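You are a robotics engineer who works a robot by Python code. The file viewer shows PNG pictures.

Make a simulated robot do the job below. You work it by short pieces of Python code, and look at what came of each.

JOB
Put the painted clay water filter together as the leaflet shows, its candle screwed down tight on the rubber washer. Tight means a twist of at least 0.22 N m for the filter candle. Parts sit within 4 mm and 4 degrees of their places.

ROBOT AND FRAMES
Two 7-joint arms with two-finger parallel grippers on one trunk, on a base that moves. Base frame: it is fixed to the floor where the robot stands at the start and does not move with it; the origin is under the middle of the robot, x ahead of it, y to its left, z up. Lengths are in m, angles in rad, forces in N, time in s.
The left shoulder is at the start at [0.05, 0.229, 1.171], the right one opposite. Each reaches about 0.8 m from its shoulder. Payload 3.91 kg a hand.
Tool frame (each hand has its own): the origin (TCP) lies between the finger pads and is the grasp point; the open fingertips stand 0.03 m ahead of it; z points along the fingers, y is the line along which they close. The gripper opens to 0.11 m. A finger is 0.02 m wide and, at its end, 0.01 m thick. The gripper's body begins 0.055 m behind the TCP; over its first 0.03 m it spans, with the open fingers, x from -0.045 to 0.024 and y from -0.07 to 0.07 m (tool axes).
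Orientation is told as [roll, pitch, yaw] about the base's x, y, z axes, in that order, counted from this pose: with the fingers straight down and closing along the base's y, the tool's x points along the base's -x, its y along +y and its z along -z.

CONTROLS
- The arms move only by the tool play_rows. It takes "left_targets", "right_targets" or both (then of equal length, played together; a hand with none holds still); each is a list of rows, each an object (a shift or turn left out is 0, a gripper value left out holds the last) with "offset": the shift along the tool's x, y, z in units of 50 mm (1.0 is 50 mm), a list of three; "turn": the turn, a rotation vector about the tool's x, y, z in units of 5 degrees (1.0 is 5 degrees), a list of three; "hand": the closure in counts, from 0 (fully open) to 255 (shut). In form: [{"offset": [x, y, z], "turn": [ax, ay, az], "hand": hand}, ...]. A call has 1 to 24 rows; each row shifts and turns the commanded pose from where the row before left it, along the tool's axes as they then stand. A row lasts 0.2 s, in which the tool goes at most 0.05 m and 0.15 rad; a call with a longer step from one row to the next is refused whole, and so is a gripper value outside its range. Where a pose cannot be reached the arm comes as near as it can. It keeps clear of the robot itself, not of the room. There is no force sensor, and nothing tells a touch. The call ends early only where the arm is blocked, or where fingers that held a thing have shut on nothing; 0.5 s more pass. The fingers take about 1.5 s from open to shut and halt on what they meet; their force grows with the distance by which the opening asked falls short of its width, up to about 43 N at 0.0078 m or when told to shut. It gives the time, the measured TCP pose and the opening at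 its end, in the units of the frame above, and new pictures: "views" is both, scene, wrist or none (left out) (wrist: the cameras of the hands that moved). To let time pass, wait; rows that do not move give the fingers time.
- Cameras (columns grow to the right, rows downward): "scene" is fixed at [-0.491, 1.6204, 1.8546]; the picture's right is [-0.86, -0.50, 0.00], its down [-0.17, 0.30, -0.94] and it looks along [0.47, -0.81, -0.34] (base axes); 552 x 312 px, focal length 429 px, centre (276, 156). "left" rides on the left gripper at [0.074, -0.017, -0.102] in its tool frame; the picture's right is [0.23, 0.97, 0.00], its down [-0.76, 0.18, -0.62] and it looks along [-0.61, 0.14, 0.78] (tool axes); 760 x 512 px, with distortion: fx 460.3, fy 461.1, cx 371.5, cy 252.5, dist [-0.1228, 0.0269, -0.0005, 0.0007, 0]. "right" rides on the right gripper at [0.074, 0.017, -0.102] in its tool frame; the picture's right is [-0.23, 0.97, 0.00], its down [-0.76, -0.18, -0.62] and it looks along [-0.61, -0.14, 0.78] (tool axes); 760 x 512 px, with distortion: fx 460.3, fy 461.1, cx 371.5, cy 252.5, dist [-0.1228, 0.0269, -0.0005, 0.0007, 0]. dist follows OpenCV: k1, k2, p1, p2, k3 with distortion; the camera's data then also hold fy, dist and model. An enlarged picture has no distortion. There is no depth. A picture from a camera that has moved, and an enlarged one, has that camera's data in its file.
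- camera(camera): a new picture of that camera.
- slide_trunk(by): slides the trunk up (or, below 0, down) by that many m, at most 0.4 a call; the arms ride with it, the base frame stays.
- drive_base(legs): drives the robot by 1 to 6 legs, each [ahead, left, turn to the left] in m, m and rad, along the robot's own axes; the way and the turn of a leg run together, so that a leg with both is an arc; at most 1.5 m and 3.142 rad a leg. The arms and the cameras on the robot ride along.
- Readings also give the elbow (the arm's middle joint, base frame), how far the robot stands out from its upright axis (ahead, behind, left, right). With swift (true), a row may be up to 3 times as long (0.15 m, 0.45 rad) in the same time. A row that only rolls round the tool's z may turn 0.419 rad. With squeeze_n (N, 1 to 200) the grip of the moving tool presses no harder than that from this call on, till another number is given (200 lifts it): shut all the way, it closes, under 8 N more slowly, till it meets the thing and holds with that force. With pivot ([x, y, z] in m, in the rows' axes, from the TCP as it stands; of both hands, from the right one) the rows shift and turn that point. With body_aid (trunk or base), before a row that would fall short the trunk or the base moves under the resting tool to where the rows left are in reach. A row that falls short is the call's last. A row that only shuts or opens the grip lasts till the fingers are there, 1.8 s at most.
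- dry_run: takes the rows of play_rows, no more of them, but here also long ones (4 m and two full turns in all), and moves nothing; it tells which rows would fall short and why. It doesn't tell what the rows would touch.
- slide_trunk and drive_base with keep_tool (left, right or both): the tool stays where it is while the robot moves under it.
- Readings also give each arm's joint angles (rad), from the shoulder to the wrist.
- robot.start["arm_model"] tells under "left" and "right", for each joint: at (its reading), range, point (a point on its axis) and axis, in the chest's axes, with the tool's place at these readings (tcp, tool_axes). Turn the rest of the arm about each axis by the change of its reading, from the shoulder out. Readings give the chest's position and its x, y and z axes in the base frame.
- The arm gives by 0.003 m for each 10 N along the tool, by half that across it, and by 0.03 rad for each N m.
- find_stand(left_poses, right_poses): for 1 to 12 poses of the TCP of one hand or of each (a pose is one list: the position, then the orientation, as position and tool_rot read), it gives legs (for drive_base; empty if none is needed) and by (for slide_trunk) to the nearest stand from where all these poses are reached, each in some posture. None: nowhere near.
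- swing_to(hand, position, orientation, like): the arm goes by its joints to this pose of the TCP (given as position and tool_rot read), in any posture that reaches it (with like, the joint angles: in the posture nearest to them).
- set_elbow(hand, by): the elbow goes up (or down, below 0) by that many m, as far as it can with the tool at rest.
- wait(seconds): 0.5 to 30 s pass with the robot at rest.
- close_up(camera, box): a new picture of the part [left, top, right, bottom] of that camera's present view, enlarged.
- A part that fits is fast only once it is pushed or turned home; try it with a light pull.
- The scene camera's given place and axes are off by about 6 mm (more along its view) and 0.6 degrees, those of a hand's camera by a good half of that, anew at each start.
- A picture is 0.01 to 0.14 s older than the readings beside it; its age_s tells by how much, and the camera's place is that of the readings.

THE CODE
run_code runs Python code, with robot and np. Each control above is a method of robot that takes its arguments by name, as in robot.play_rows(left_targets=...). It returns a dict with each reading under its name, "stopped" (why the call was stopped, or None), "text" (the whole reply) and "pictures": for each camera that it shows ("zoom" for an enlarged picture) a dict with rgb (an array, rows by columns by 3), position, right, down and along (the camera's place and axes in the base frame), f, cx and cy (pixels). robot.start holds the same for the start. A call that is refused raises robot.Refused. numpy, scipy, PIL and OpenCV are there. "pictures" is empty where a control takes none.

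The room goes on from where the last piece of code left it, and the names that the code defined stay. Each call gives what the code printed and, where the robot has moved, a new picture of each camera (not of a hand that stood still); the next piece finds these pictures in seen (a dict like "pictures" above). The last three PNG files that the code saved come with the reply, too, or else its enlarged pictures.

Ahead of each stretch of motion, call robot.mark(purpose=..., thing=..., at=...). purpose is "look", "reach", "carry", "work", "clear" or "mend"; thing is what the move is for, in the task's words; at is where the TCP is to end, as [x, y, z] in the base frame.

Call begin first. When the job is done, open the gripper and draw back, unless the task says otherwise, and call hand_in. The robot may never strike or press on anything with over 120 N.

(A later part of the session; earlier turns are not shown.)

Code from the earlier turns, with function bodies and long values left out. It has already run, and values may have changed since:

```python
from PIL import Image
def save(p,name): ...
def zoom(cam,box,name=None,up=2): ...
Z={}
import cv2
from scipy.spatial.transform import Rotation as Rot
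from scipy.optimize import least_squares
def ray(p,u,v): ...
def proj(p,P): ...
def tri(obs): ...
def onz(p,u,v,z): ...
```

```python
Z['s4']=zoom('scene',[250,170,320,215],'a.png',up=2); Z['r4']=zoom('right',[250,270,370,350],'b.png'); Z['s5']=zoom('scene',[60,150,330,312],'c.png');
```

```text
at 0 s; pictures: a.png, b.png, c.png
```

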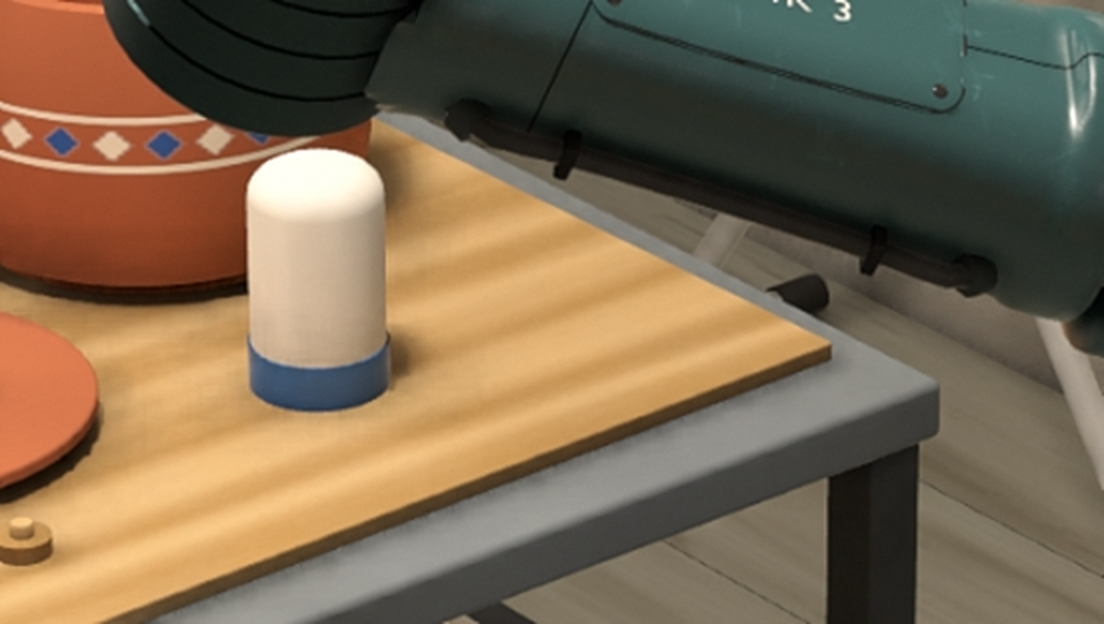

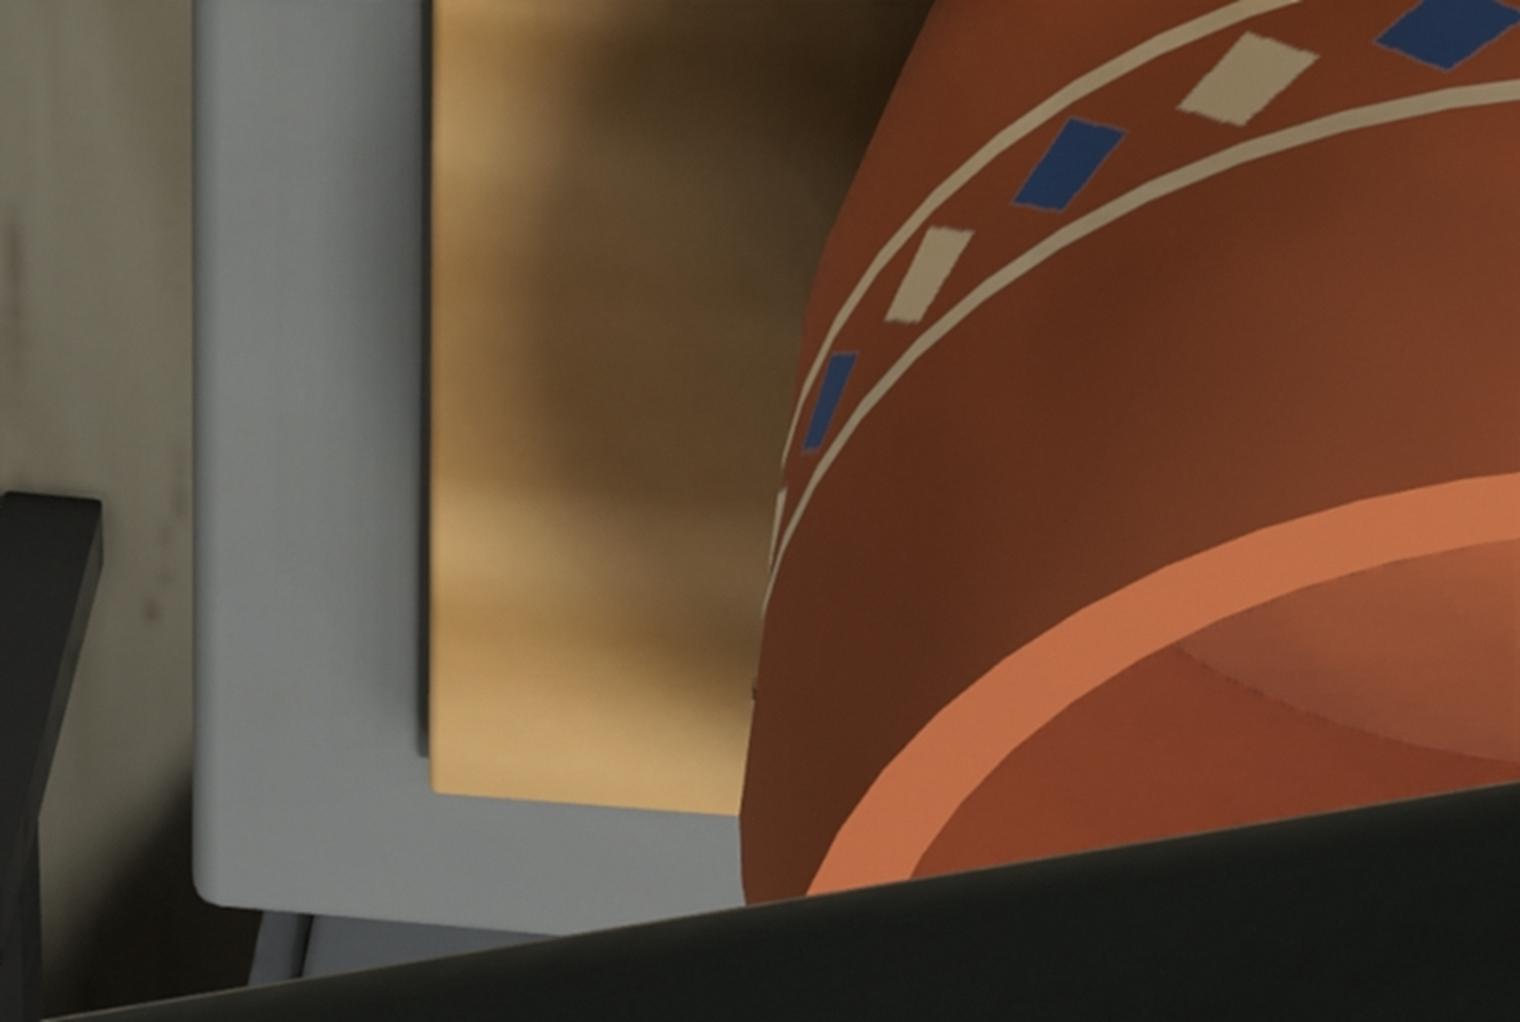

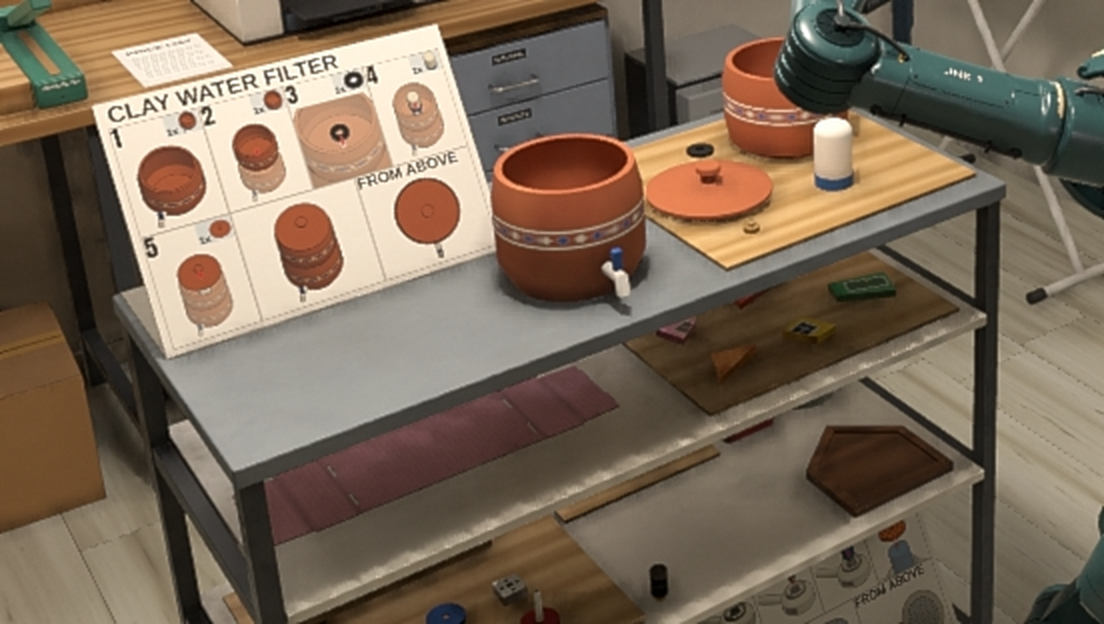

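```python
for k in Z: Z[k]['cam']={'s':'scene','l':'left','r':'right'}[k[0]]
CE={'scene':np.zeros(6),'left':np.zeros(6),'right':np.zeros(6)}
def corr(p,e=None):
    if e is None: e=CE[p['cam']]
    R=np.stack([p['right'],p['down'],p['along']],1)
    U,_,Vt=np.linalg.svd(R);R=U@Vt
    R2=R@Rot.from_rotvec(e[3:]).as_matrix()
    q=dict(p);q['position']=np.array(p['position'])+R@e[:3];q['right'],q['down'],q['along']=R2.T
    return q
def rays(p,uv):
    uv=np.atleast_2d(np.array(uv,float))
    if p.get('dist') is not None:
        K=np.array([[p['f'],0,p['cx']],[0,p.get('fy',p['f']),p['cy']],[0,0,1]])
        xy=cv2.undistortPoints(uv[:,None,:],K,np.array(p['dist'],float))[:,0]
    else: xy=(uv-[p['cx'],p['cy']])/p['f']
    return xy[:,:1]*p['right']+xy[:,1:]*p['down']+p['along']
def circ_res(p,uv,c,r):
    uv=np.atleast_2d(np.array(uv,float))
    d=rays(p,uv);o=p['position'];X=o+d*((c[2]-o[2])/d[:,2])[:,None]
    a=np.arctan2(X[:,1]-c[1],X[:,0]-c[0])
    for it in range(2):
        P=lambda a:np.stack([c[0]+r*np.cos(a),c[1]+r*np.sin(a),c[2]+0*a],1)
        q=proj(p,P(a));t=(proj(p,P(a+1e-4))-q)/1e-4
        if it==0: a=a+np.clip(((uv-q)*t).sum(1)/(t*t).sum(1),-.2,.2)
    t/=np.linalg.norm(t,axis=1)[:,None]
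    return (uv-q)[:,0]*t[:,1]-(uv-q)[:,1]*t[:,0]
V=dict(zb=0.875,c1x=.57,c1y=.149,c2x=.45,c2y=-.28,c3x=.8,c3y=-.38,pegx=.59,pegy=.06,pegz=.89,
  Lx=.72,Ly=.25,Lz=1.02,Lro=.09,Lri=.08,Ux=.73,Uy=-.24,Uz=1.0,Uro=.09,Uri=.08,Dx=.705,Dy=-.014,Dz=.89,Dr=.09,
  Wx=.79,Wy=-.11,Wz=.883,Wro=.02,Cx=.578,Cy=-.122,Cr=.028,Cz1=.895,Kz=.916,tapx=.6,tapy=.3,tapz=.97,
  Lb1z=.95,Lb1r=.1,Lb2z=.97,Lb2r=.1,Ub1z=.93,Ub1r=.1,Ub2z=.95,Ub2r=.1)
PT=[];CI=[]
def pt(names,pic,U,Vv,s=1.0,up=2): PT.append((names,Z[pic] if isinstance(pic,str) else pic,np.array([U,Vv])/up,s))
def ci(names,pic,UV,s=1.0,up=2): CI.append((names,Z[pic] if isinstance(pic,str) else pic,np.array(UV,float)/up,s))
pt(('c1x','c1y','zb'),'s1',998,481);pt(('c1x','c1y','zb'),'l1',1513,224);pt(('c1x','c1y','zb'),'r2',847,273)
pt(('c2x','c2y','zb'),'s4',831,344);pt(('c2x','c2y','zb'),'r3',387,611);pt(('c3x','c3y','zb'),'r4',432,792)
pt(('pegx','pegy','pegz'),'s2',476,489);pt(('pegx','pegy','pegz'),'l1',910,297)
pt(('Dx','Dy','Kz'),'s2',331,294,2);pt(('Dx','Dy','Kz'),'r1',1196,624,2)
pt(('Wx','Wy','Wz'),'s2',304,241);pt(('Wx','Wy','Wz'),'r1',811,821)
pt(('tapx','tapy','tapz'),'s1',664,426,2);pt(('tapx','tapy','tapz'),'l2',1191,645,3)
ci(('Lx','Ly','Lz','Lro'),'s1',[(296,188),(720,148),(545,80),(460,258),(350,237),(660,213),(350,124),(680,104)])
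ci(('Lx','Ly','Lz','Lri'),'s1',[(319,185),(699,152),(540,88),(470,248),(380,237),(640,212),(380,118),(660,109)])
ci(('Ux','Uy','Uz','Uro'),'s3',[(306,180),(340,137),(400,113),(490,101),(340,218),(400,238),(460,246)])
ci(('Ux','Uy','Uz','Uri'),'s3',[(327,180),(360,139),(420,117),(490,109),(360,215),(410,231),(460,238)])
ci(('Ux','Uy','Uz','Uro'),'r1',[(112,946),(200,849),(320,797),(440,782),(560,796),(692,853)])
ci(('Ux','Uy','Uz','Uri'),'r1',[(150,938),(250,852),(340,818),(440,807),(560,823),(650,858)])
ci(('Dx','Dy','Dz','Dr'),'r1',[(848,570),(900,700),(1000,756),(1100,769),(1300,717),(1430,622),(1200,279),(1050,320)],2)
ci(('Dx','Dy','Dz','Dr'),'l1',[(300,350),(470,331),(700,378),(900,505),(1036,750),(996,886),(85,695)],3)
ci(('Dx','Dy','Dz','Dr'),'s2',[(120,385),(550,365),(340,470),(250,287),(430,287)],2)
ci(('Wx','Wy','Wz','Wro'),'s2',[(258,242),(351,240),(304,222),(304,260)])
ci(('Wx','Wy','Wz','Wro'),'r1',[(875,815),(815,776),(853,788)])
ci(('Cx','Cy','zb','Cr'),'s2',[(691,358),(822,357),(757,385),(715,378),(800,377)])
ci(('Cx','Cy','zb','Cr'),'r1',[(680,124),(620,139),(740,142),(580,173)])
ci(('Cx','Cy','zb','Cr'),'l3',[(790,235),(740,240),(860,249)])
ci(('Cx','Cy','Cz1','Cr'),'r1',[(685,160),(620,180),(760,187),(787,240),(566,265)])
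ci(('Cx','Cy','Cz1','Cr'),'l3',[(730,288),(660,301),(805,301)])
ci(('Cx','Cy','Cz1','Cr'),'s2',[(755,346),(689,320),(823,318)])
ci(('Lx','Ly','Lb1z','Lb1r'),'s1',[(310,376),(380,413),(470,423),(600,407),(700,365),(742,329)])
ci(('Lx','Ly','Lb2z','Lb2r'),'s1',[(305,329),(380,366),(470,375),(600,359),(700,319),(740,282)])
ci(('Lx','Ly','Lb1z','Lb1r'),'l2',[(445,734),(600,692),(770,681),(950,702),(1100,756),(1222,850)],2)
ci(('Lx','Ly','Lb2z','Lb2r'),'l2',[(800,785),(950,803),(1020,821)],3)
ci(('Lx','Ly','Lb1z','Lb1r'),'r2',[(1055,783),(1200,698),(1350,641),(1500,619)],2)
ci(('Lx','Ly','Lb2z','Lb2r'),'r2',[(1106,840),(1250,755),(1400,694),(1510,676)],2)
ci(('Lx','Ly','Lz','Lro'),'r2',[(1296,972),(1400,916),(1515,874)],2)
ci(('Lx','Ly','Lz','Lri'),'r2',[(1312,989),(1410,938),(1515,897)],2)
ci(('Ux','Uy','Ub1z','Ub1r'),'r1',[(440,580),(300,600),(180,665),(580,601),(700,672)])
ci(('Ux','Uy','Ub2z','Ub2r'),'r1',[(440,635),(300,658),(180,724),(580,656),(700,724)])
ci(('Ux','Uy','Ub1z','Ub1r'),'s3',[(320,353),(400,386),(490,395),(600,384)])
ci(('Ux','Uy','Ub2z','Ub2r'),'s3',[(320,307),(400,338),(490,346),(550,343)])
SIG={'scene':np.array([.006,.006,.012,.0105,.0105,.0105]),'left':np.array([.003,.003,.004,.005,.005,.005])}
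SIG['right']=SIG['left']
EXTRA=[]
def solve(verbose=True):
    used=sorted({n for o in PT+CI for n in o[0]})
    x0=np.concatenate([CE['scene'],CE['left'],CE['right'],[V[n] for n in used]])
    def f(x,det=False):
        ce={'scene':x[:6],'left':x[6:12],'right':x[12:18]};v=dict(V);v.update(zip(used,x[18:]))
        out=[ce[k]/SIG[k] for k in ce];cache={}
        def cp(p):
            if id(p) not in cache: cache[id(p)]=corr(p,ce[p['cam']])
            return cache[id(p)]
        for n,p,uv,s in PT: out.append((proj(cp(p),[v[k] for k in n])[0]-uv)/s)
        for n,p,uv,s in CI: out.append(circ_res(cp(p),uv,[v[k] for k in n[:3]],v[n[3]])/s)
        for e in EXTRA: out.append(np.atleast_1d(e(v,ce)))
        return out if det else np.concatenate(out)
    s=least_squares(f,x0,x_scale=0.01,loss='soft_l1',f_scale=2.0)
    x=s.x;CE.update(scene=x[:6],left=x[6:12],right=x[12:18]);V.update(zip(used,x[18:]))
    sd=np.sqrt(np.diag(np.linalg.pinv(s.jac.T@s.jac)))
    if verbose:
        print('cost',s.cost,len(s.fun));print(CE);print(sd[:18])
        print(', '.join(f'{n}={V[n]:.4f}({1000*d:.1f})' for n,d in zip(used,sd[18:])))
        out=f(x,True)[3:]
        for o,r in zip(PT+CI,out):
            if np.sqrt(np.mean(r**2))>1.5: print('big',o[0],o[1]['cam'],np.sqrt(np.mean(r**2)))
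solve()
```

```text
cost 27.5409045113692 191
{'scene': array([-0.0008,  0.0046, -0.0017, -0.0066, -0.0156,  0.0035]), 'left': array([-0.0024,  0.    ,  0.0017,  0.0003,  0.0011,  0.0057]), 'right': array([ 0.0012,  0.    , -0.0043, -0.0029,  0.0073,  0.0016])}
[0.0053 0.0047 0.0116 0.0021 0.0027 0.0027 0.0027 0.0024 0.0031 0.0041
 0.004  0.0028 0.0027 0.0024 0.0032 0.0031 0.0043 0.0027]
Cr=0.0269(0.3), Cx=0.6119(3.6), Cy=-0.1151(3.0), Cz1=0.8646(4.2), Dr=0.0863(0.7), Dx=0.7382(4.2), Dy=0.0019(3.1), Dz=0.8589(4.4), Kz=0.8918(4.3), Lb1r=0.0931(1.2), Lb1z=0.9210(4.0), Lb2r=0.0937(1.3), Lb2z=0.9422(3.9), Lri=0.0762(0.6), Lro=0.0844(0.7), Lx=0.7694(4.2), Ly=0.2487(3.3), Lz=0.9889(3.7), Ub1r=0.0899(1.0), Ub1z=0.9073(4.2), Ub2r=0.0897(1.0), Ub2z=0.9289(4.1), Uri=0.0761(0.6), Uro=0.0842(0.6), Ux=0.7513(4.3), Uy=-0.2077(3.4), Uz=0.9719(3.9), Wro=0.0196(0.5), Wx=0.8321(4.8), Wy=-0.1042(3.5), Wz=0.8522(4.5), c1x=0.6014(3.5), c1y=0.1529(3.0), c2x=0.4565(3.2), c2y=-0.2430(3.3), c3x=0.8145(5.1), c3y=-0.3735(4.7), pegx=0.6310(3.7), pegy=0.0572(2.9), pegz=0.8581(4.3), tapx=0.6604(3.9), tapy=0.2907(3.5), tapz=0.9178(4.1), zb=0.8466(4.3)
big ('c1x', 'c1y', 'zb') scene 1.8254911400668692
at 0 s; pictures: none, as the robot has not moved
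```

```python
from PIL import ImageDraw
def circle(c,r,n=120):
    a=np.linspace(0,2*np.pi,n);return np.stack([c[0]+r*np.cos(a),c[1]+r*np.sin(a),c[2]+0*a],1)
def overlay(p,curves,name,up=2,dots=True):
    im=Image.fromarray(p['rgb']);im=im.resize((im.width*up,im.height*up),Image.LANCZOS);d=ImageDraw.Draw(im);q=corr(p)
    cols=['lime','cyan','yellow','magenta','white','blue','red']
    for i,c in enumerate(curves):
        c=np.atleast_2d(c);ok=((c-q['position'])@q['along'])>0.45*np.linalg.norm(c-q['position'],axis=1)
        for u,v in proj(q,c[ok])*up: d.ellipse([u-1,v-1,u+1,v+1],fill=cols[i%7])
    im.save(name)
# silhouette -> outer radius bound at each height
def prof(p,UV,c,zs):
    q=corr(p);d=rays(q,np.array(UV)/2);o=q['position']
    return [round(float(np.min(np.linalg.norm((o+d*((z-o[2])/d[:,2])[:,None])[:,:2]-c,axis=1))),4) for z in zs]
im=Z['s3']['rgb'].astype(float);sil=[]
for v in range(80,235):
    row=im[v,135:200];s=(row[:,0]-row[:,1])/(row[:,0]+1);i=np.argmax(s>0.36);sil.append(((135+i)*2,(v+.5)*2))
zs=V['Uz']-np.arange(0,0.125,0.01)
print(prof(Z['s3'],sil,[V['Ux'],V['Uy']],zs))
zt=V['zb']-0.006
print('table corners',onz(corr(Z['r3']),195,190,zt),onz(corr(Z['r4']),195,905,zt),onz(corr(Z['s5']),236,474,zt),onz(corr(Z['s5']),113,295,zt))
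print('leaflet',onz(corr(Z['s5']),168,357,zt),onz(corr(Z['s5']),495,250,zt))
poses=[[.751,-.288,.96,0,0,0],[.769,.169,1.13,0,0,0],[.832,-.104,.877,0,0,0],[.769,.249,1.04,0,0,0],[.769,.249,1.22,0,0,0],[.612,-.115,.93,0,0,0]]
print(robot.find_stand(right_poses=poses)['text'])
for x in [.85,.9,.95,1.0,1.1]:
    print(x,robot.find_stand(right_poses=[[x,-.104,.877,0,0,0]])['text'])
```

```text
[0.0831, 0.0859, 0.0882, 0.0901, 0.0896, 0.0863, 0.0856, 0.0849, 0.087, 0.0886, 0.0868, 0.0847, 0.0812]
table corners [ 0.4353 -0.236   0.8406] [ 1.0341 -0.4604  0.8406] [0.193  1.0348 0.8406] [0.6523 0.8711 0.8406]
leaflet [0.4467 0.9276 0.8406] [0.1094 0.3994 0.8406]
legs: [[0.225, 0.15, 0.0], [0.0, 0.0, 0.524]]
by: 0.1
0.85 legs: [[0.225, 0.15, 0.0], [0.0, 0.0, 0.524]]
by: 0.0
0.9 legs: [[0.225, 0.15, 0.0], [0.0, 0.0, 1.047]]
by: -0.1
0.95 legs: [[0.225, 0.15, 0.0], [0.0, 0.0, 1.047]]
by: -0.1
1.0 legs: [[1.2, -0.375, 0.0], [0.0, 0.0, -1.047]]
by: 0.0
1.1 legs: [[1.2, -0.375, 0.0], [0.0, 0.0, -1.047]]
by: 0.0
at 0 s; pictures: scene
```

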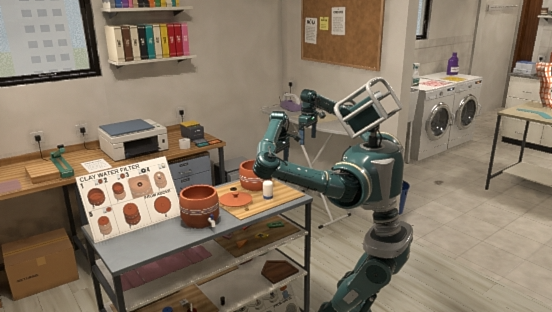

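```python
print('table corners',onz(corr(Z['r3']),97,95,zt),onz(corr(Z['r4']),97,452,zt),onz(corr(Z['s5']),118,237,zt),onz(corr(Z['s5']),56,147,zt))
print('leaflet',onz(corr(Z['s5']),84,178,zt),onz(corr(Z['s5']),247,125,zt))
R0=np.diag([-1.,1,-1])
def Rof(rpy): return Rot.from_euler('xyz',rpy).as_matrix()@R0
def rpy(R): return Rot.from_matrix(R@R0).as_euler('xyz')
def Rz(a): return Rot.from_euler('z',a).as_matrix()
AM=robot.start['arm_model']
def fk(h,q):
    m=AM[h];R=np.eye(3);t=np.zeros(3);pts=[]
    for i in range(7):
        p=np.array(m['point'][i]);a=np.array(m['axis'][i]);a/=np.linalg.norm(a)
        pts.append(R@p+t)
        Ri=Rot.from_rotvec(a*(q[i]-m['at'][i])).as_matrix()
        t=t+R@(p-Ri@p);R=R@Ri
    return R@np.array(m['tcp'])+t,R@np.array(m['tool_axes']).T,pts
def ik(h,P,R,base,cz,q0=None):
    m=AM[h];rg=np.array(m['range']);q0=np.clip(m['at'] if q0 is None else q0,rg[:,0]+.051,rg[:,1]-.051)
    Rb=Rz(base[2]);o=np.array([base[0],base[1],cz]);Pc=Rb.T@(np.array(P)-o);Rc=Rb.T@R
    def f(q):
        p,r,_=fk(h,q);return np.concatenate([(p-Pc)*100,Rot.from_matrix(r.T@Rc).as_rotvec()*30,(q-q0)*.15])
    s=least_squares(f,q0,bounds=(rg[:,0]+.05,rg[:,1]-.05));p,r,pts=fk(h,s.x)
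    return s.x,np.linalg.norm(p-Pc),np.linalg.norm(Rot.from_matrix(r.T@Rc).as_rotvec()),Rb@pts[3]+o
poses=[[.751,-.29,.95,-.1,0,0],[.769,.167,1.11,-.1,0,0],[.832,-.104,.877,0,0,0],[.769,.249,1.17,0,0,0],[.769,.249,1.04,0,0,0],[.612,-.115,.93,0,0,0],[.769,.249,1.22,0,0,0]]
for base,cz in [((.21,.2,.25),1.171),((.21,.2,.25),1.25),((.22,.23,.3),1.25)]:
    print(base,cz);q=None
    for p in poses:
        q,e1,e2,el=ik('right',p[:3],Rof(p[3:]),base,cz,q);print(np.round(q,2),round(e1,4),round(e2,3),np.round(el,2))
    for p in [[.56,.30,1.16,0,-.6,-.45],[.66,.275,1.13,0,-1.2,-.25]]:
        q,e1,e2,el=ik('left',p[:3],Rof(p[3:]),base,cz);print('L',np.round(q,2),round(e1,4),round(e2,3),np.round(el,2))
```

```text
table corners [ 0.4128 -0.2492  0.8406] [ 0.8338 -0.4134  0.8406] [0.789  0.7478 0.8406] [1.2207 0.5789 0.8406]
leaflet [1.0401 0.6367 0.8406] [0.8928 0.2588 0.8406]
(0.21, 0.2, 0.25) 1.171
[ 2.    1.41 -2.19  1.35 -1.58  1.41 -2.95] 0.0061 0.024 [ 0.45 -0.29  1.19]
[ 2.06  0.44 -1.96  1.3  -1.16  1.63 -2.13] 0.0 0.0 [ 0.59 -0.06  1.3 ]
[ 1.66  0.93 -2.11  1.14 -1.31  1.17 -2.75] 0.0 0.0 [ 0.57 -0.19  1.18]
[ 2.09  0.21 -1.91  0.99 -1.03  1.68 -2.17] 0.0 0.0 [0.59 0.01 1.32]
[ 1.93  0.27 -1.99  1.2  -1.13  1.41 -2.07] 0.0 0.0 [ 0.61 -0.    1.27]
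[ 1.84  1.65 -2.01  2.17 -1.69  1.44 -2.36] 0.0 0.0 [ 0.39 -0.31  1.16]
[ 2.05  0.16 -1.65  0.83 -1.21  1.88 -2.19] 0.0 0.0 [0.59 0.03 1.31]
L [ 1.87  0.54 -1.3   2.2  -1.63  1.43 -2.12] 0.0 0.0 [0.42 0.64 1.26]
L [ 1.66  0.45 -1.55  2.21 -2.65  1.28 -1.68] 0.0 0.0 [0.45 0.62 1.2 ]
(0.21, 0.2, 0.25) 1.25
[ 1.59  1.37 -1.97  1.28 -1.57  1.22 -2.95] 0.0052 0.022 [ 0.47 -0.28  1.24]
[ 1.84  0.5  -1.84  1.38 -1.36  1.57 -2.06] 0.0 0.0 [ 0.61 -0.07  1.32]
[ 1.38  0.87 -1.92  0.98 -1.39  1.09 -2.8 ] 0.0 0.0 [ 0.57 -0.18  1.2 ]
[ 1.91  0.29 -1.8   1.15 -1.22  1.59 -2.07] 0.0 0.0 [ 0.61 -0.01  1.35]
[ 1.72  0.3  -1.9   1.22 -1.34  1.36 -2.02] 0.0 0.0 [ 0.62 -0.01  1.29]
[ 1.58  1.56 -2.04  2.09 -1.81  1.17 -2.31] 0.0 0.0 [ 0.41 -0.3   1.24]
[ 1.93  0.26 -1.66  1.06 -1.27  1.74 -2.08] 0.0 0.0 [0.61 0.   1.35]
L [ 1.72  0.56 -1.45  2.31 -1.87  1.35 -2.04] 0.0 0.0 [0.43 0.64 1.29]
L [ 2.07  0.22 -2.18  2.19 -2.81  1.11 -1.01] 0.0044 0.025 [0.45 0.55 1.39]
(0.22, 0.23, 0.3) 1.25
[ 2.05  1.49 -2.48  1.33 -1.58  1.17 -2.95] 0.0135 0.059 [ 0.47 -0.26  1.25]
[ 2.09  0.6  -2.2   1.54 -1.17  1.38 -2.08] 0.0 0.0 [ 0.61 -0.06  1.37]
[ 1.56  0.97 -2.27  1.07 -1.19  0.95 -2.86] 0.0 0.0 [ 0.59 -0.15  1.23]
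[ 2.13  0.41 -2.12  1.36 -1.    1.41 -2.08] 0.0 0.0 [ 0.61 -0.    1.4 ]
[ 1.93  0.4  -2.22  1.42 -1.13  1.16 -2.02] 0.0 0.0 [0.63 0.01 1.34]
[ 1.71  1.76 -2.16  2.11 -1.84  1.2  -2.44] 0.0 0.0 [ 0.39 -0.28  1.23]
[ 2.    0.45 -1.75  1.28 -1.21  1.69 -2.03] 0.0 0.0 [ 0.62 -0.01  1.37]
L [ 1.74  0.4  -1.46  2.26 -1.89  1.36 -1.96] 0.0 0.0 [0.45 0.65 1.3 ]
L [ 2.04  0.09 -2.13  2.15 -2.81  1.14 -0.99] 0.0002 0.001 [0.47 0.56 1.38]
at 0 s; pictures: none, as the robot has not moved
```

```python
robot.mark(purpose='reach',thing='upper pot of the clay water filter',at=[0.625,0.165,1.218])
S=robot.drive_base(legs=[[0.234,0.173,0.25]]);print(S['text'])
```

```text
time: 2.5
left_position: [0.5591, 0.4266, 1.1763]
left_tool_rot: [0.001, -0.002, 0.252]
left_grip_width: 0.1098
left_joint angles: [1.946, 0.637, -1.395, 1.81, -1.166, 1.871, -1.878]
left_elbow: [0.3927, 0.6579, 1.2681]
right_position: [0.625, 0.1637, 1.2172]
right_tool_rot: [0.002, 0.001, 0.252]
right_grip_width: 0.1101
right_joint angles: [1.941, 0.602, -1.262, 1.728, -1.15, 2.011, -1.871]
right_elbow: [0.5933, -0.103, 1.2748]
trunk travel left (down, up): [-0.391, 0.112]
robot x, y, heading: [0.2125, 0.1984, 0.249]
stands out: [0.44, 0.295, 0.461, 0.457]
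chest position: [0.2111, 0.1995, 1.1701]
chest axes: [[0.9685, 0.249, -0.0002], [-0.249, 0.9685, -0.0002], [0.0001, 0.0002, 1.0]]
at 2 s; pictures: scene, right, left
```

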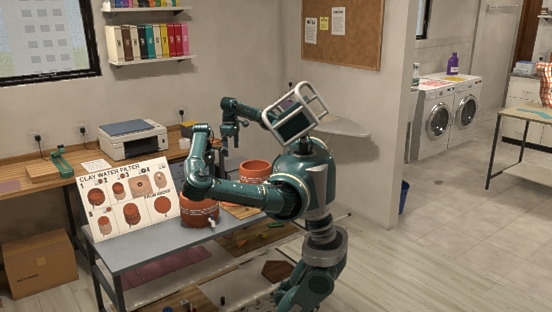

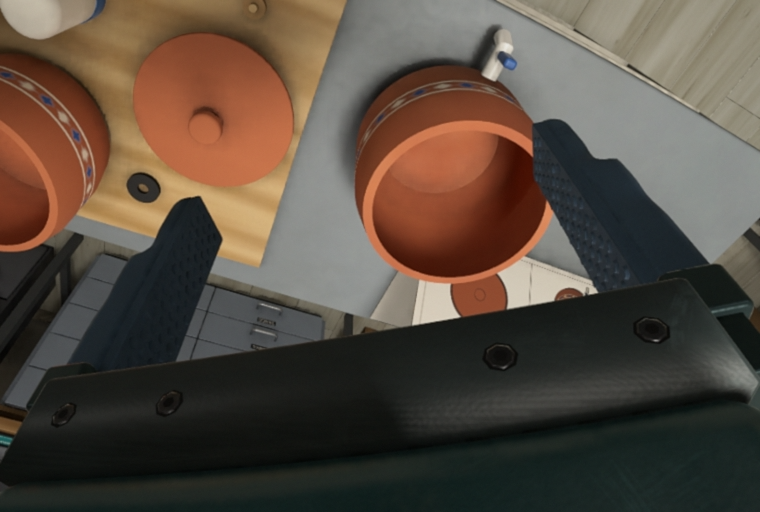

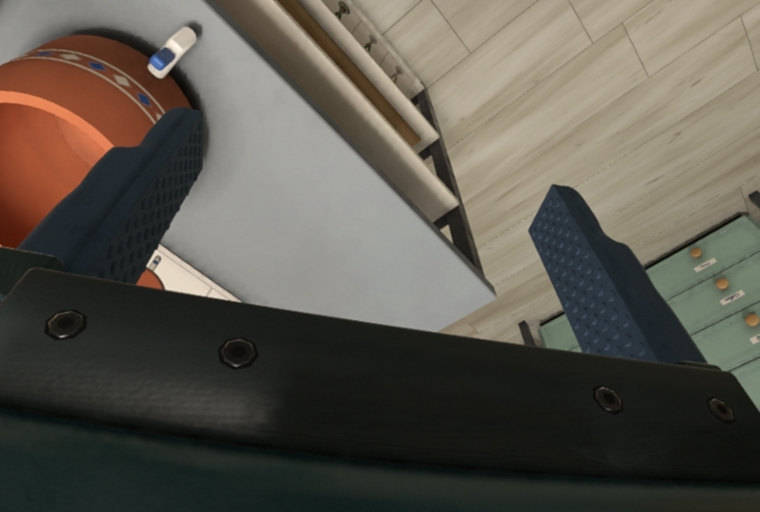

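```python
for k in Z: Z[k]['grp']=None if k[0]=='s' else k[0]+'0'
def zz(key,cam,box,grp=None):
    z=zoom(cam,box);z['cam']=cam;z['grp']=None if cam=='scene' else cam[0]+str(grp);Z[key]=z;return z
zz('r5','right',[320,20,580,300],1);zz('r6','right',[90,0,340,215],1);zz('r7','right',[0,40,200,270],1);zz('l4','left',[0,10,230,170],1);zz('s6','scene',[225,152,295,200])
def vc(n): return circle([V[k] for k in n[:3]],V[n[3]])
LO=('Lx','Ly','Lz','Lro');LI=('Lx','Ly','Lz','Lri');UO=('Ux','Uy','Uz','Uro');UI=('Ux','Uy','Uz','Uri');WO=('Wx','Wy','Wz','Wro');DO=('Dx','Dy','Dz','Dr')
allc=[vc(n) for n in (LO,LI,UO,UI,WO,DO)]
overlay(Z['r5'],allc,'a.png');overlay(Z['r6'],allc,'b.png');overlay(Z['s6'],allc,'c.png')
print({k:v for k,v in S.items() if k not in('text','pictures')})
print({k:v for k,v in Z['r5'].items() if k!='rgb'},{k:v for k,v in Z['r6'].items() if k!='rgb'})
```

```text
{'stopped': None, 'time': 2.5, 'left_position': [0.5591, 0.4266, 1.1763], 'left_tool_rot': [0.001, -0.002, 0.252], 'left_grip_width': 0.1098, 'left_joint angles': [1.946, 0.637, -1.395, 1.81, -1.166, 1.871, -1.878], 'left_elbow': [0.3927, 0.6579, 1.2681], 'right_position': [0.625, 0.1637, 1.2172], 'right_tool_rot': [0.002, 0.001, 0.252], 'right_grip_width': 0.1101, 'right_joint angles': [1.941, 0.602, -1.262, 1.728, -1.15, 2.011, -1.871], 'right_elbow': [0.5933, -0.103, 1.2748], 'trunk travel left (down, up)': [-0.391, 0.112], 'robot x, y, heading': [0.2125, 0.1984, 0.249], 'stands out': [0.44, 0.295, 0.461, 0.457], 'chest position': [0.2111, 0.1995, 1.1701], 'chest axes': [[0.9685, 0.249, -0.0002], [-0.249, 0.9685, -0.0002], [0.0001, 0.0002, 1.0]]}
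{'position': array([0.5504, 0.1596, 1.3213]), 'right': array([-0.0219,  0.9997,  0.0027]), 'down': array([0.7815, 0.0154, 0.6237]), 'along': array([ 0.6235,  0.0158, -0.7817]), 'f': 799.5, 'cx': 234.7, 'cy': 426.2, 'age_s': 0.028, 'cam': 'right', 'grp': 'r1'} {'position': array([0.5504, 0.1596, 1.3213]), 'right': array([-0.0219,  0.9997,  0.0027]), 'down': array([0.7815, 0.0154, 0.6237]), 'along': array([ 0.6235,  0.0158, -0.7817]), 'f': 993.6, 'cx': 745.0, 'cy': 591.8, 'age_s': 0.028, 'cam': 'right', 'grp': 'r1'}
at 2 s; pictures: a.png, b.png, c.png
```

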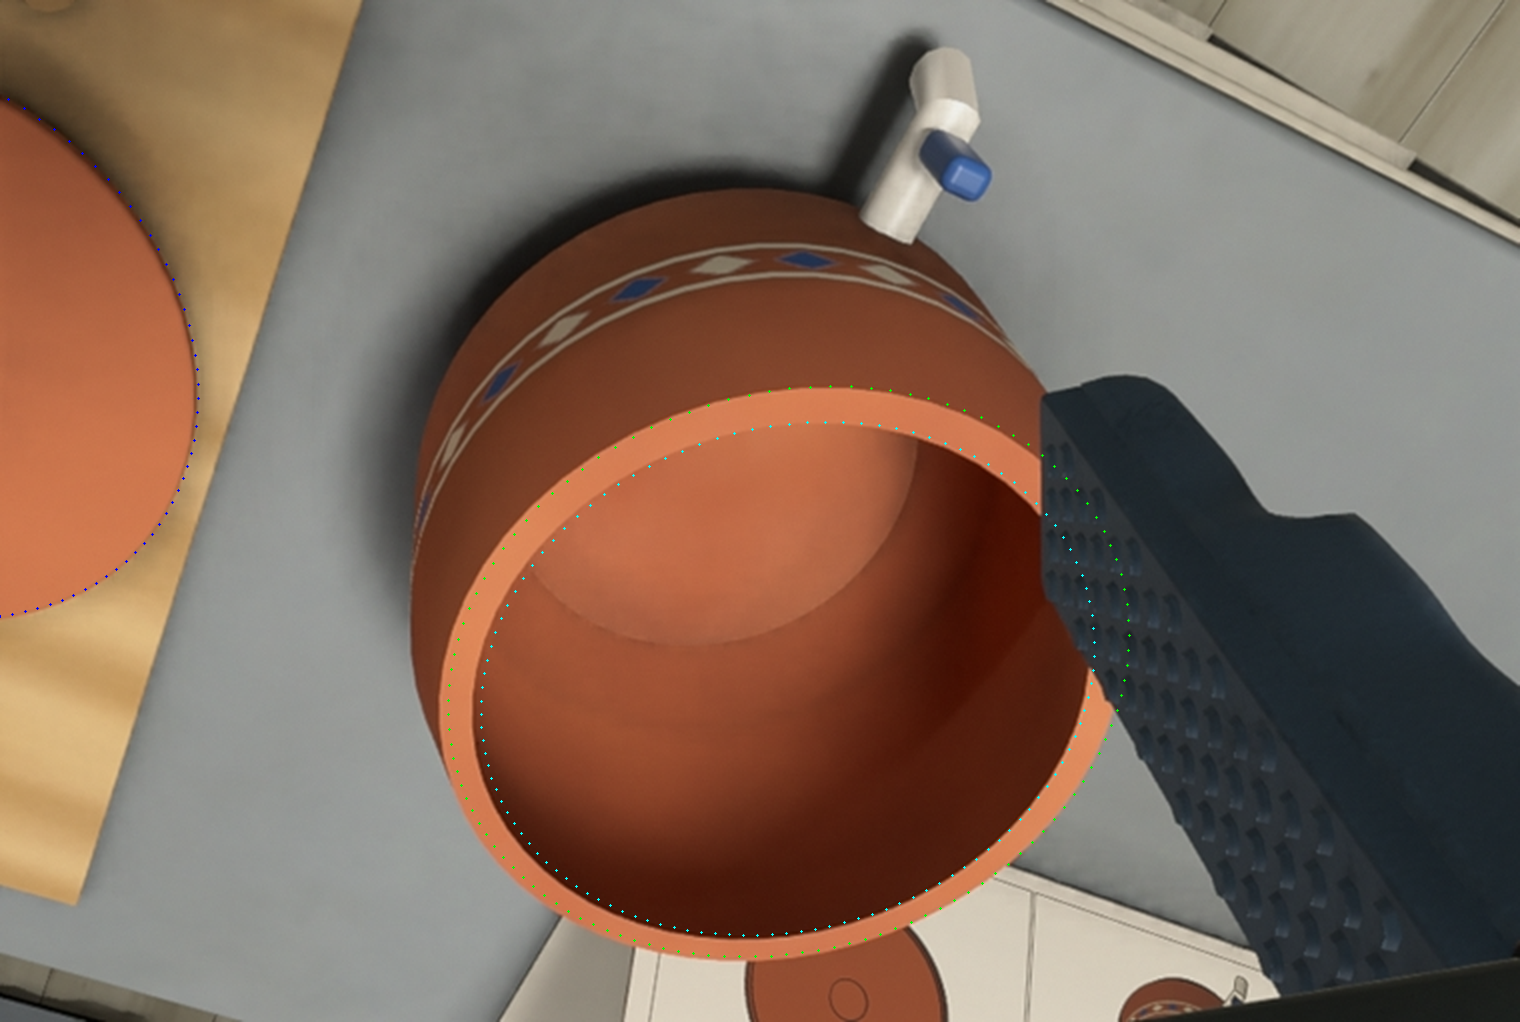

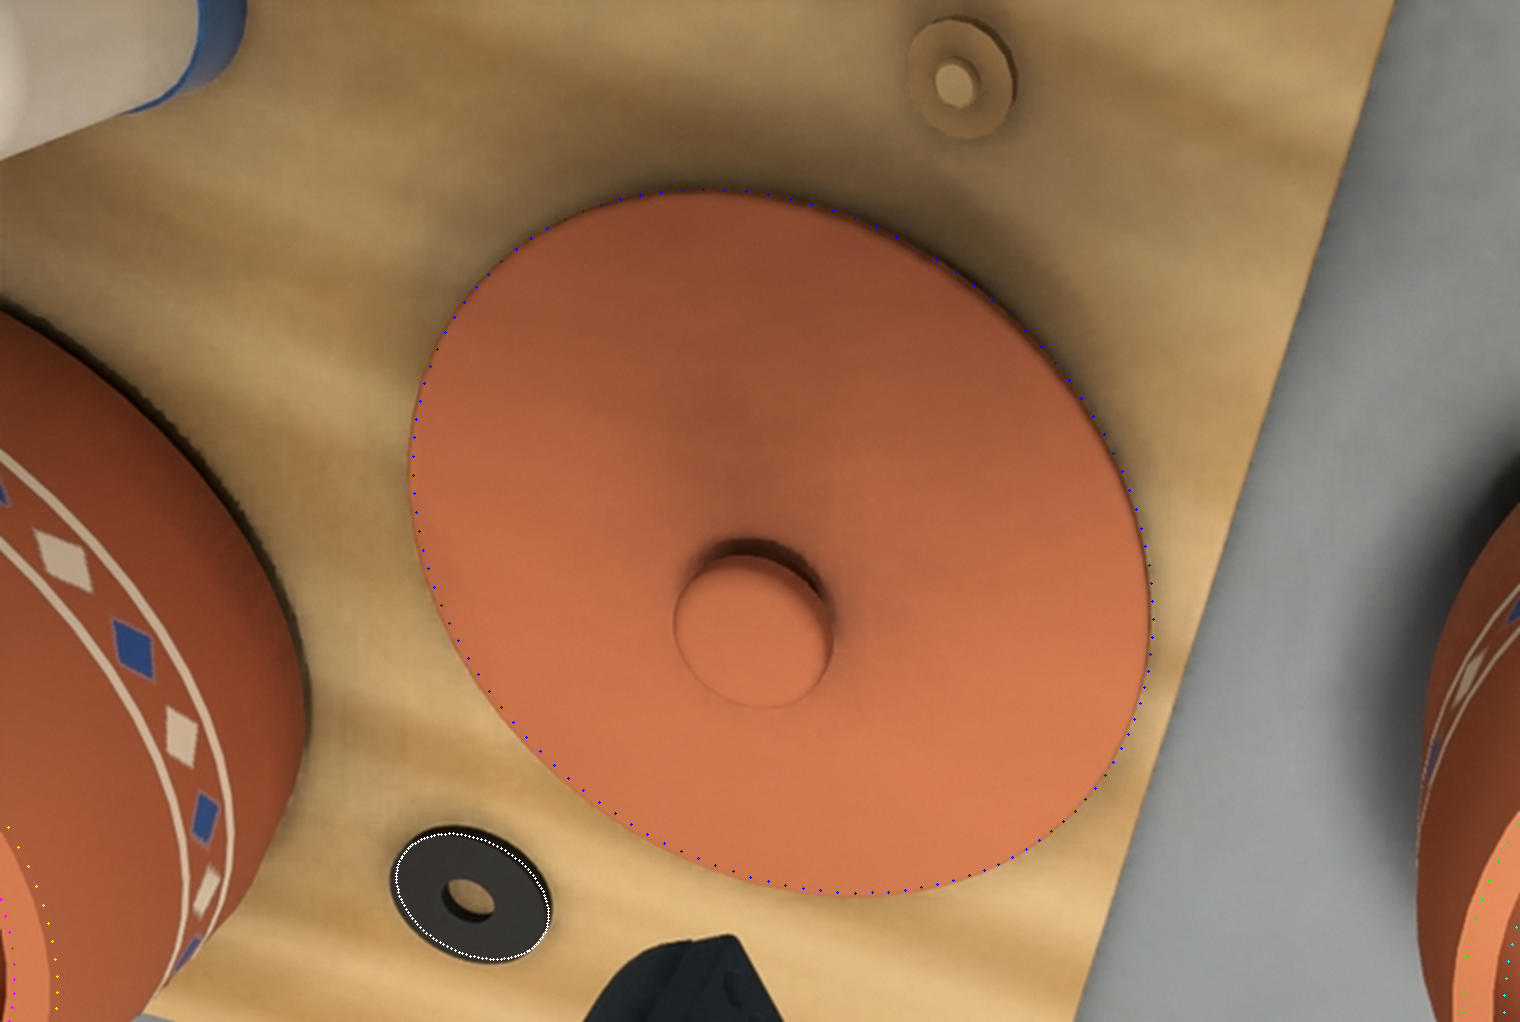

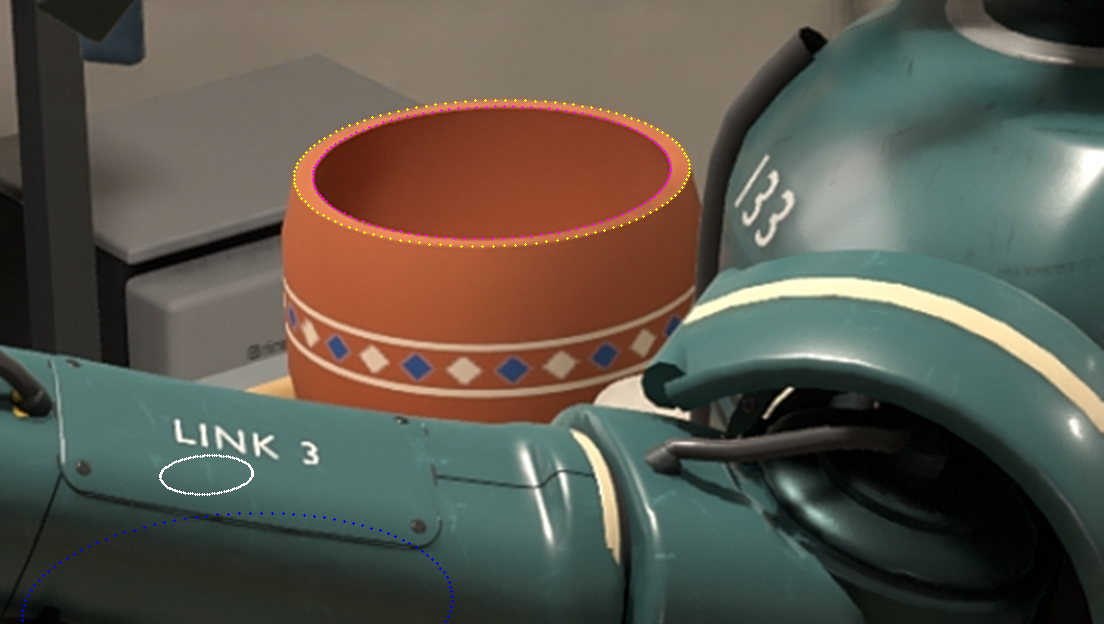

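```python
from scipy.ndimage import map_coordinates,gaussian_filter
GE={}
def corr(p,e=None,g=None):
    if e is None: e=CE[p['cam']]
    if g is None: g=GE.get(p.get('grp'),np.zeros(6))
    e=e+g
    R=np.stack([p['right'],p['down'],p['along']],1)
    U,_,Vt=np.linalg.svd(R);R=U@Vt
    R2=R@Rot.from_rotvec(e[3:]).as_matrix()
    q=dict(p);q['position']=np.array(p['position'])+R@e[:3];q['right'],q['down'],q['along']=R2.T
    return q
def edges(p,c,r,w=(1,0,0),sign=1,win=6,n=60,thr=4,arc=(0,360),R=np.eye(3),ok=None):
    q=corr(p);a=np.radians(np.linspace(arc[0],arc[1],n,endpoint=False));dv=np.stack([np.cos(a),np.sin(a),0*a],1)@R.T
    dt=np.stack([-np.sin(a),np.cos(a),0*a],1)@R.T
    X=np.array(c)+r*dv
    front=((X-q['position'])@q['along'])>0.5*np.linalg.norm(X-q['position'],axis=1)
    P=proj(q,X);T=proj(q,X+1e-4*dt)-P;O=proj(q,X+1e-4*dv)-P
    N=np.stack([T[:,1],-T[:,0]],1);N/=np.linalg.norm(N,axis=1)[:,None];N*=np.sign((N*O).sum(1))[:,None]
    im=gaussian_filter(p['rgb'].astype(float)@np.array(w,float),0.7);H,W=im.shape;s=np.arange(-win,win+.01,.25);out=[]
    for Pi,Ni,fr in zip(P,N,front):
        L=Pi+s[:,None]*Ni
        if not fr or L.min()<2 or L[:,0].max()>W-2 or L[:,1].max()>H-2: continue
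        g=np.gradient(map_coordinates(im,[L[:,1]-.5,L[:,0]-.5],order=3,prefilter=False),.25)
        g=g*sign if sign else np.abs(g)
        i=np.argmax(g)
        if g[i]>thr and 2<i<len(s)-3 and (ok is None or ok(*L[i])): out.append(L[i])
    return np.array(out).reshape(-1,2)
def auto(names,key,s=1.0,**kw):
    p=Z[key];c=[V[k] for k in names[:3]];r=V[names[3]];uv=edges(p,c,r,**kw)
    if len(uv)<5: print(names,key,'few');return
    q=corr(p)
    f=lambda x:np.concatenate([circ_res(q,uv,[c[0]+x[0],c[1]+x[1],c[2]],r+x[2]),x/.004])
    x=least_squares(f,np.zeros(3),loss='cauchy',f_scale=.5,x_scale=.001).x;res=f(x)[:-3];k=np.abs(res)<1.5
    print(names[3],key,len(uv),k.sum(),np.round(x*1000,1),round(res[k].std(),2))
    CI[:]=[o for o in CI if not(o[0]==names and o[1] is p)]
    CI.append((names,p,uv[k],s*max(1,np.sqrt(k.sum()/20))))
GS=np.array([.0008]*3+[.0015]*3)
from scipy.sparse import lil_matrix
def solve(verbose=True,show=None):
    used=sorted({n for o in PT+CI for n in o[0]});gs=sorted({o[1].get('grp') for o in PT+CI}-{None});ng=18+6*len(gs)
    x0=np.concatenate([CE['scene'],CE['left'],CE['right']]+[GE.get(g,np.zeros(6)) for g in gs]+[[V[n] for n in used]])
    ci_={'scene':0,'left':6,'right':12};gi={g:18+6*i for i,g in enumerate(gs)};vi={n:ng+i for i,n in enumerate(used)}
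    sig=np.concatenate([SIG['scene'],SIG['left'],SIG['right']]+[GS]*len(gs))
    blocks=[(list(range(ng)),lambda x:x[:ng]/sig)]
    def mk(o,isc):
        n,p,uv,s=o;a=ci_[p['cam']];b=gi.get(p.get('grp'));ii=[vi[k] for k in n]
        def f(x):
            q=corr(p,x[a:a+6],np.zeros(6) if b is None else x[b:b+6])
            return circ_res(q,uv,x[ii[:3]],x[ii[3]])/s if isc else (proj(q,x[ii])[0]-uv)/s
        return list(range(a,a+6))+([] if b is None else list(range(b,b+6)))+ii,f
    blocks+=[mk(o,0) for o in PT]+[mk(o,1) for o in CI]
    for names,e in EXTRA:
        ii=[vi[k] for k in names];blocks.append((ii,lambda x,ii=ii,e=e:np.atleast_1d(e(*x[ii]))))
    F=lambda x:np.concatenate([f(x) for _,f in blocks])
    def J(x):
        rows=[]
        for ii,f in blocks:
            r=f(x);M=np.zeros((len(r),len(x)))
            for i in ii:
                y=x.copy();y[i]+=1e-6;M[:,i]=(f(y)-r)/1e-6
            rows.append(M)
        return np.vstack(rows)
    s=least_squares(F,x0,J,x_scale=0.01,loss='soft_l1',f_scale=2.0,max_nfev=12,ftol=1e-5)
    x=s.x;CE.update(scene=x[:6],left=x[6:12],right=x[12:18]);V.update(zip(used,x[ng:]))
    for g in gs: GE[g]=x[gi[g]:gi[g]+6]
    sd=np.sqrt(np.diag(np.linalg.pinv(s.jac.T@s.jac)))
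    if verbose:
        print('cost',round(s.cost,1),len(s.fun));print(CE);print(sd[:18]);print({g:GE[g] for g in gs[-8:]})
        print(', '.join(f'{n}={V[n]:.4f}({1000*d:.1f})' for n,d in zip(used,sd[ng:]) if show is None or n[0] in show))
        for o,(_,f) in zip(PT+CI,blocks[1:]):
            r=f(x)
            if np.sqrt(np.mean(r**2))>1.5: print('big',o[0],o[1]['cam'],o[1].get('grp'),np.sqrt(np.mean(r**2)))
auto(LO,'r5',w=(1,0,-1),sign=-1,win=8,ok=lambda u,v:not(u>510 and v<365));auto(LI,'r5',sign=1,win=8,ok=lambda u,v:not(u>510 and v<365))
auto(UO,'r7',w=(1,0,-.5),sign=-1,win=8);auto(UI,'r7',sign=1,win=8)
auto(UO,'s6',w=(1,0,-.3),sign=-1,win=2.5);auto(UI,'s6',sign=1,win=2.5)
auto(LO,'s1',w=(1,0,-.3),sign=-1,win=2.5);auto(LI,'s1',sign=1,win=2.5)
auto(LO,'l4',w=(1,0,0),sign=-1,win=10,n=120);auto(LI,'l4',sign=1,win=10,n=120)
pt(('pegx','pegy','pegz'),'r6',954,86);pt(('Dx','Dy','Kz'),'r6',750,638,2);pt(('Wx','Wy','Wz'),'r6',468,900);pt(('tapx','tapy','tapz'),'r5',967,179,2)
ci(WO,'r6',[(389,880),(430,944),(490,964),(535,949),(405,920)])
ci(DO,'r6',[(408,480),(470,680),(620,822),(860,897),(1070,824),(1148,660)],2)
solve()
allc=[vc(n) for n in (LO,LI,UO,UI,WO,DO)]
overlay(Z['r7'],allc,'a.png');overlay(Z['l4'],allc,'b.png')
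```

```text
Lro r5 50 50 [ 0.9 -1.6  0.6] 0.16
Lri r5 51 51 [ 0.9 -1.6  0.6] 0.14
Uro r7 30 29 [ 0.4 -2.4  0.7] 0.29
Uri r7 30 30 [ 0.3 -2.2  0.4] 0.15
Uro s6 60 60 [-0.3  0.4  0.2] 0.21
Uri s6 60 60 [-0.6  0.5 -0. ] 0.16
Lro s1 60 60 [-0.2 -0.1  0.1] 0.36
Lri s1 60 60 [-0.4  0.1 -0.3] 0.22
Lro l4 10 10 [-2.3 -3.5  0.5] 0.15
Lri l4 10 10 [-2.4 -3.4  0.4] 0.16
cost 34.1 638
{'scene': array([ 0.0022,  0.0032,  0.0072, -0.0068, -0.0162,  0.0049]), 'left': array([-0.0033,  0.0012,  0.0022,  0.0015,  0.0002,  0.0063]), 'right': array([ 0.0017, -0.0008, -0.0039, -0.0024,  0.0051,  0.0023])}
[0.0045 0.0037 0.0059 0.0015 0.0025 0.0018 0.0026 0.0023 0.003  0.0038
 0.0038 0.0027 0.0025 0.0023 0.0031 0.0022 0.0022 0.0022]
{'l0': array([-0.0002, -0.0004, -0.    ,  0.0006, -0.0001,  0.0009]), 'l1': array([ 0.    ,  0.0005,  0.0001, -0.0005,  0.0001, -0.0004]), 'r0': array([ 0.0002,  0.0002, -0.0002, -0.0011,  0.0008,  0.0004]), 'r1': array([-0.    , -0.0003,  0.0001,  0.0008, -0.0003, -0.0002])}
Cr=0.0267(0.3), Cx=0.6101(3.2), Cy=-0.1151(3.0), Cz1=0.8671(3.4), Dr=0.0860(0.4), Dx=0.7362(3.4), Dy=0.0010(2.9), Dz=0.8612(3.5), Kz=0.8936(3.5), Lb1r=0.0929(0.9), Lb1z=0.9233(3.3), Lb2r=0.0933(1.2), Lb2z=0.9443(3.3), Lri=0.0760(0.3), Lro=0.0841(0.3), Lx=0.7674(3.2), Ly=0.2456(2.7), Lz=0.9907(3.1), Ub1r=0.0895(0.7), Ub1z=0.9099(3.4), Ub2r=0.0893(0.8), Ub2z=0.9314(3.4), Uri=0.0758(0.3), Uro=0.0840(0.3), Ux=0.7484(3.6), Uy=-0.2074(3.3), Uz=0.9740(3.3), Wro=0.0199(0.3), Wx=0.8295(3.7), Wy=-0.1048(3.2), Wz=0.8546(3.5), c1x=0.6000(3.0), c1y=0.1511(2.6), c2x=0.4554(3.1), c2y=-0.2420(3.1), c3x=0.8111(4.1), c3y=-0.3724(3.8), pegx=0.6292(3.1), pegy=0.0560(2.7), pegz=0.8607(3.4), tapx=0.6590(3.1), tapy=0.2877(2.6), tapz=0.9198(3.5), zb=0.8492(3.4)
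big ('c1x', 'c1y', 'zb') scene None 1.930233583189526
at 2 s; pictures: a.png, b.png
```

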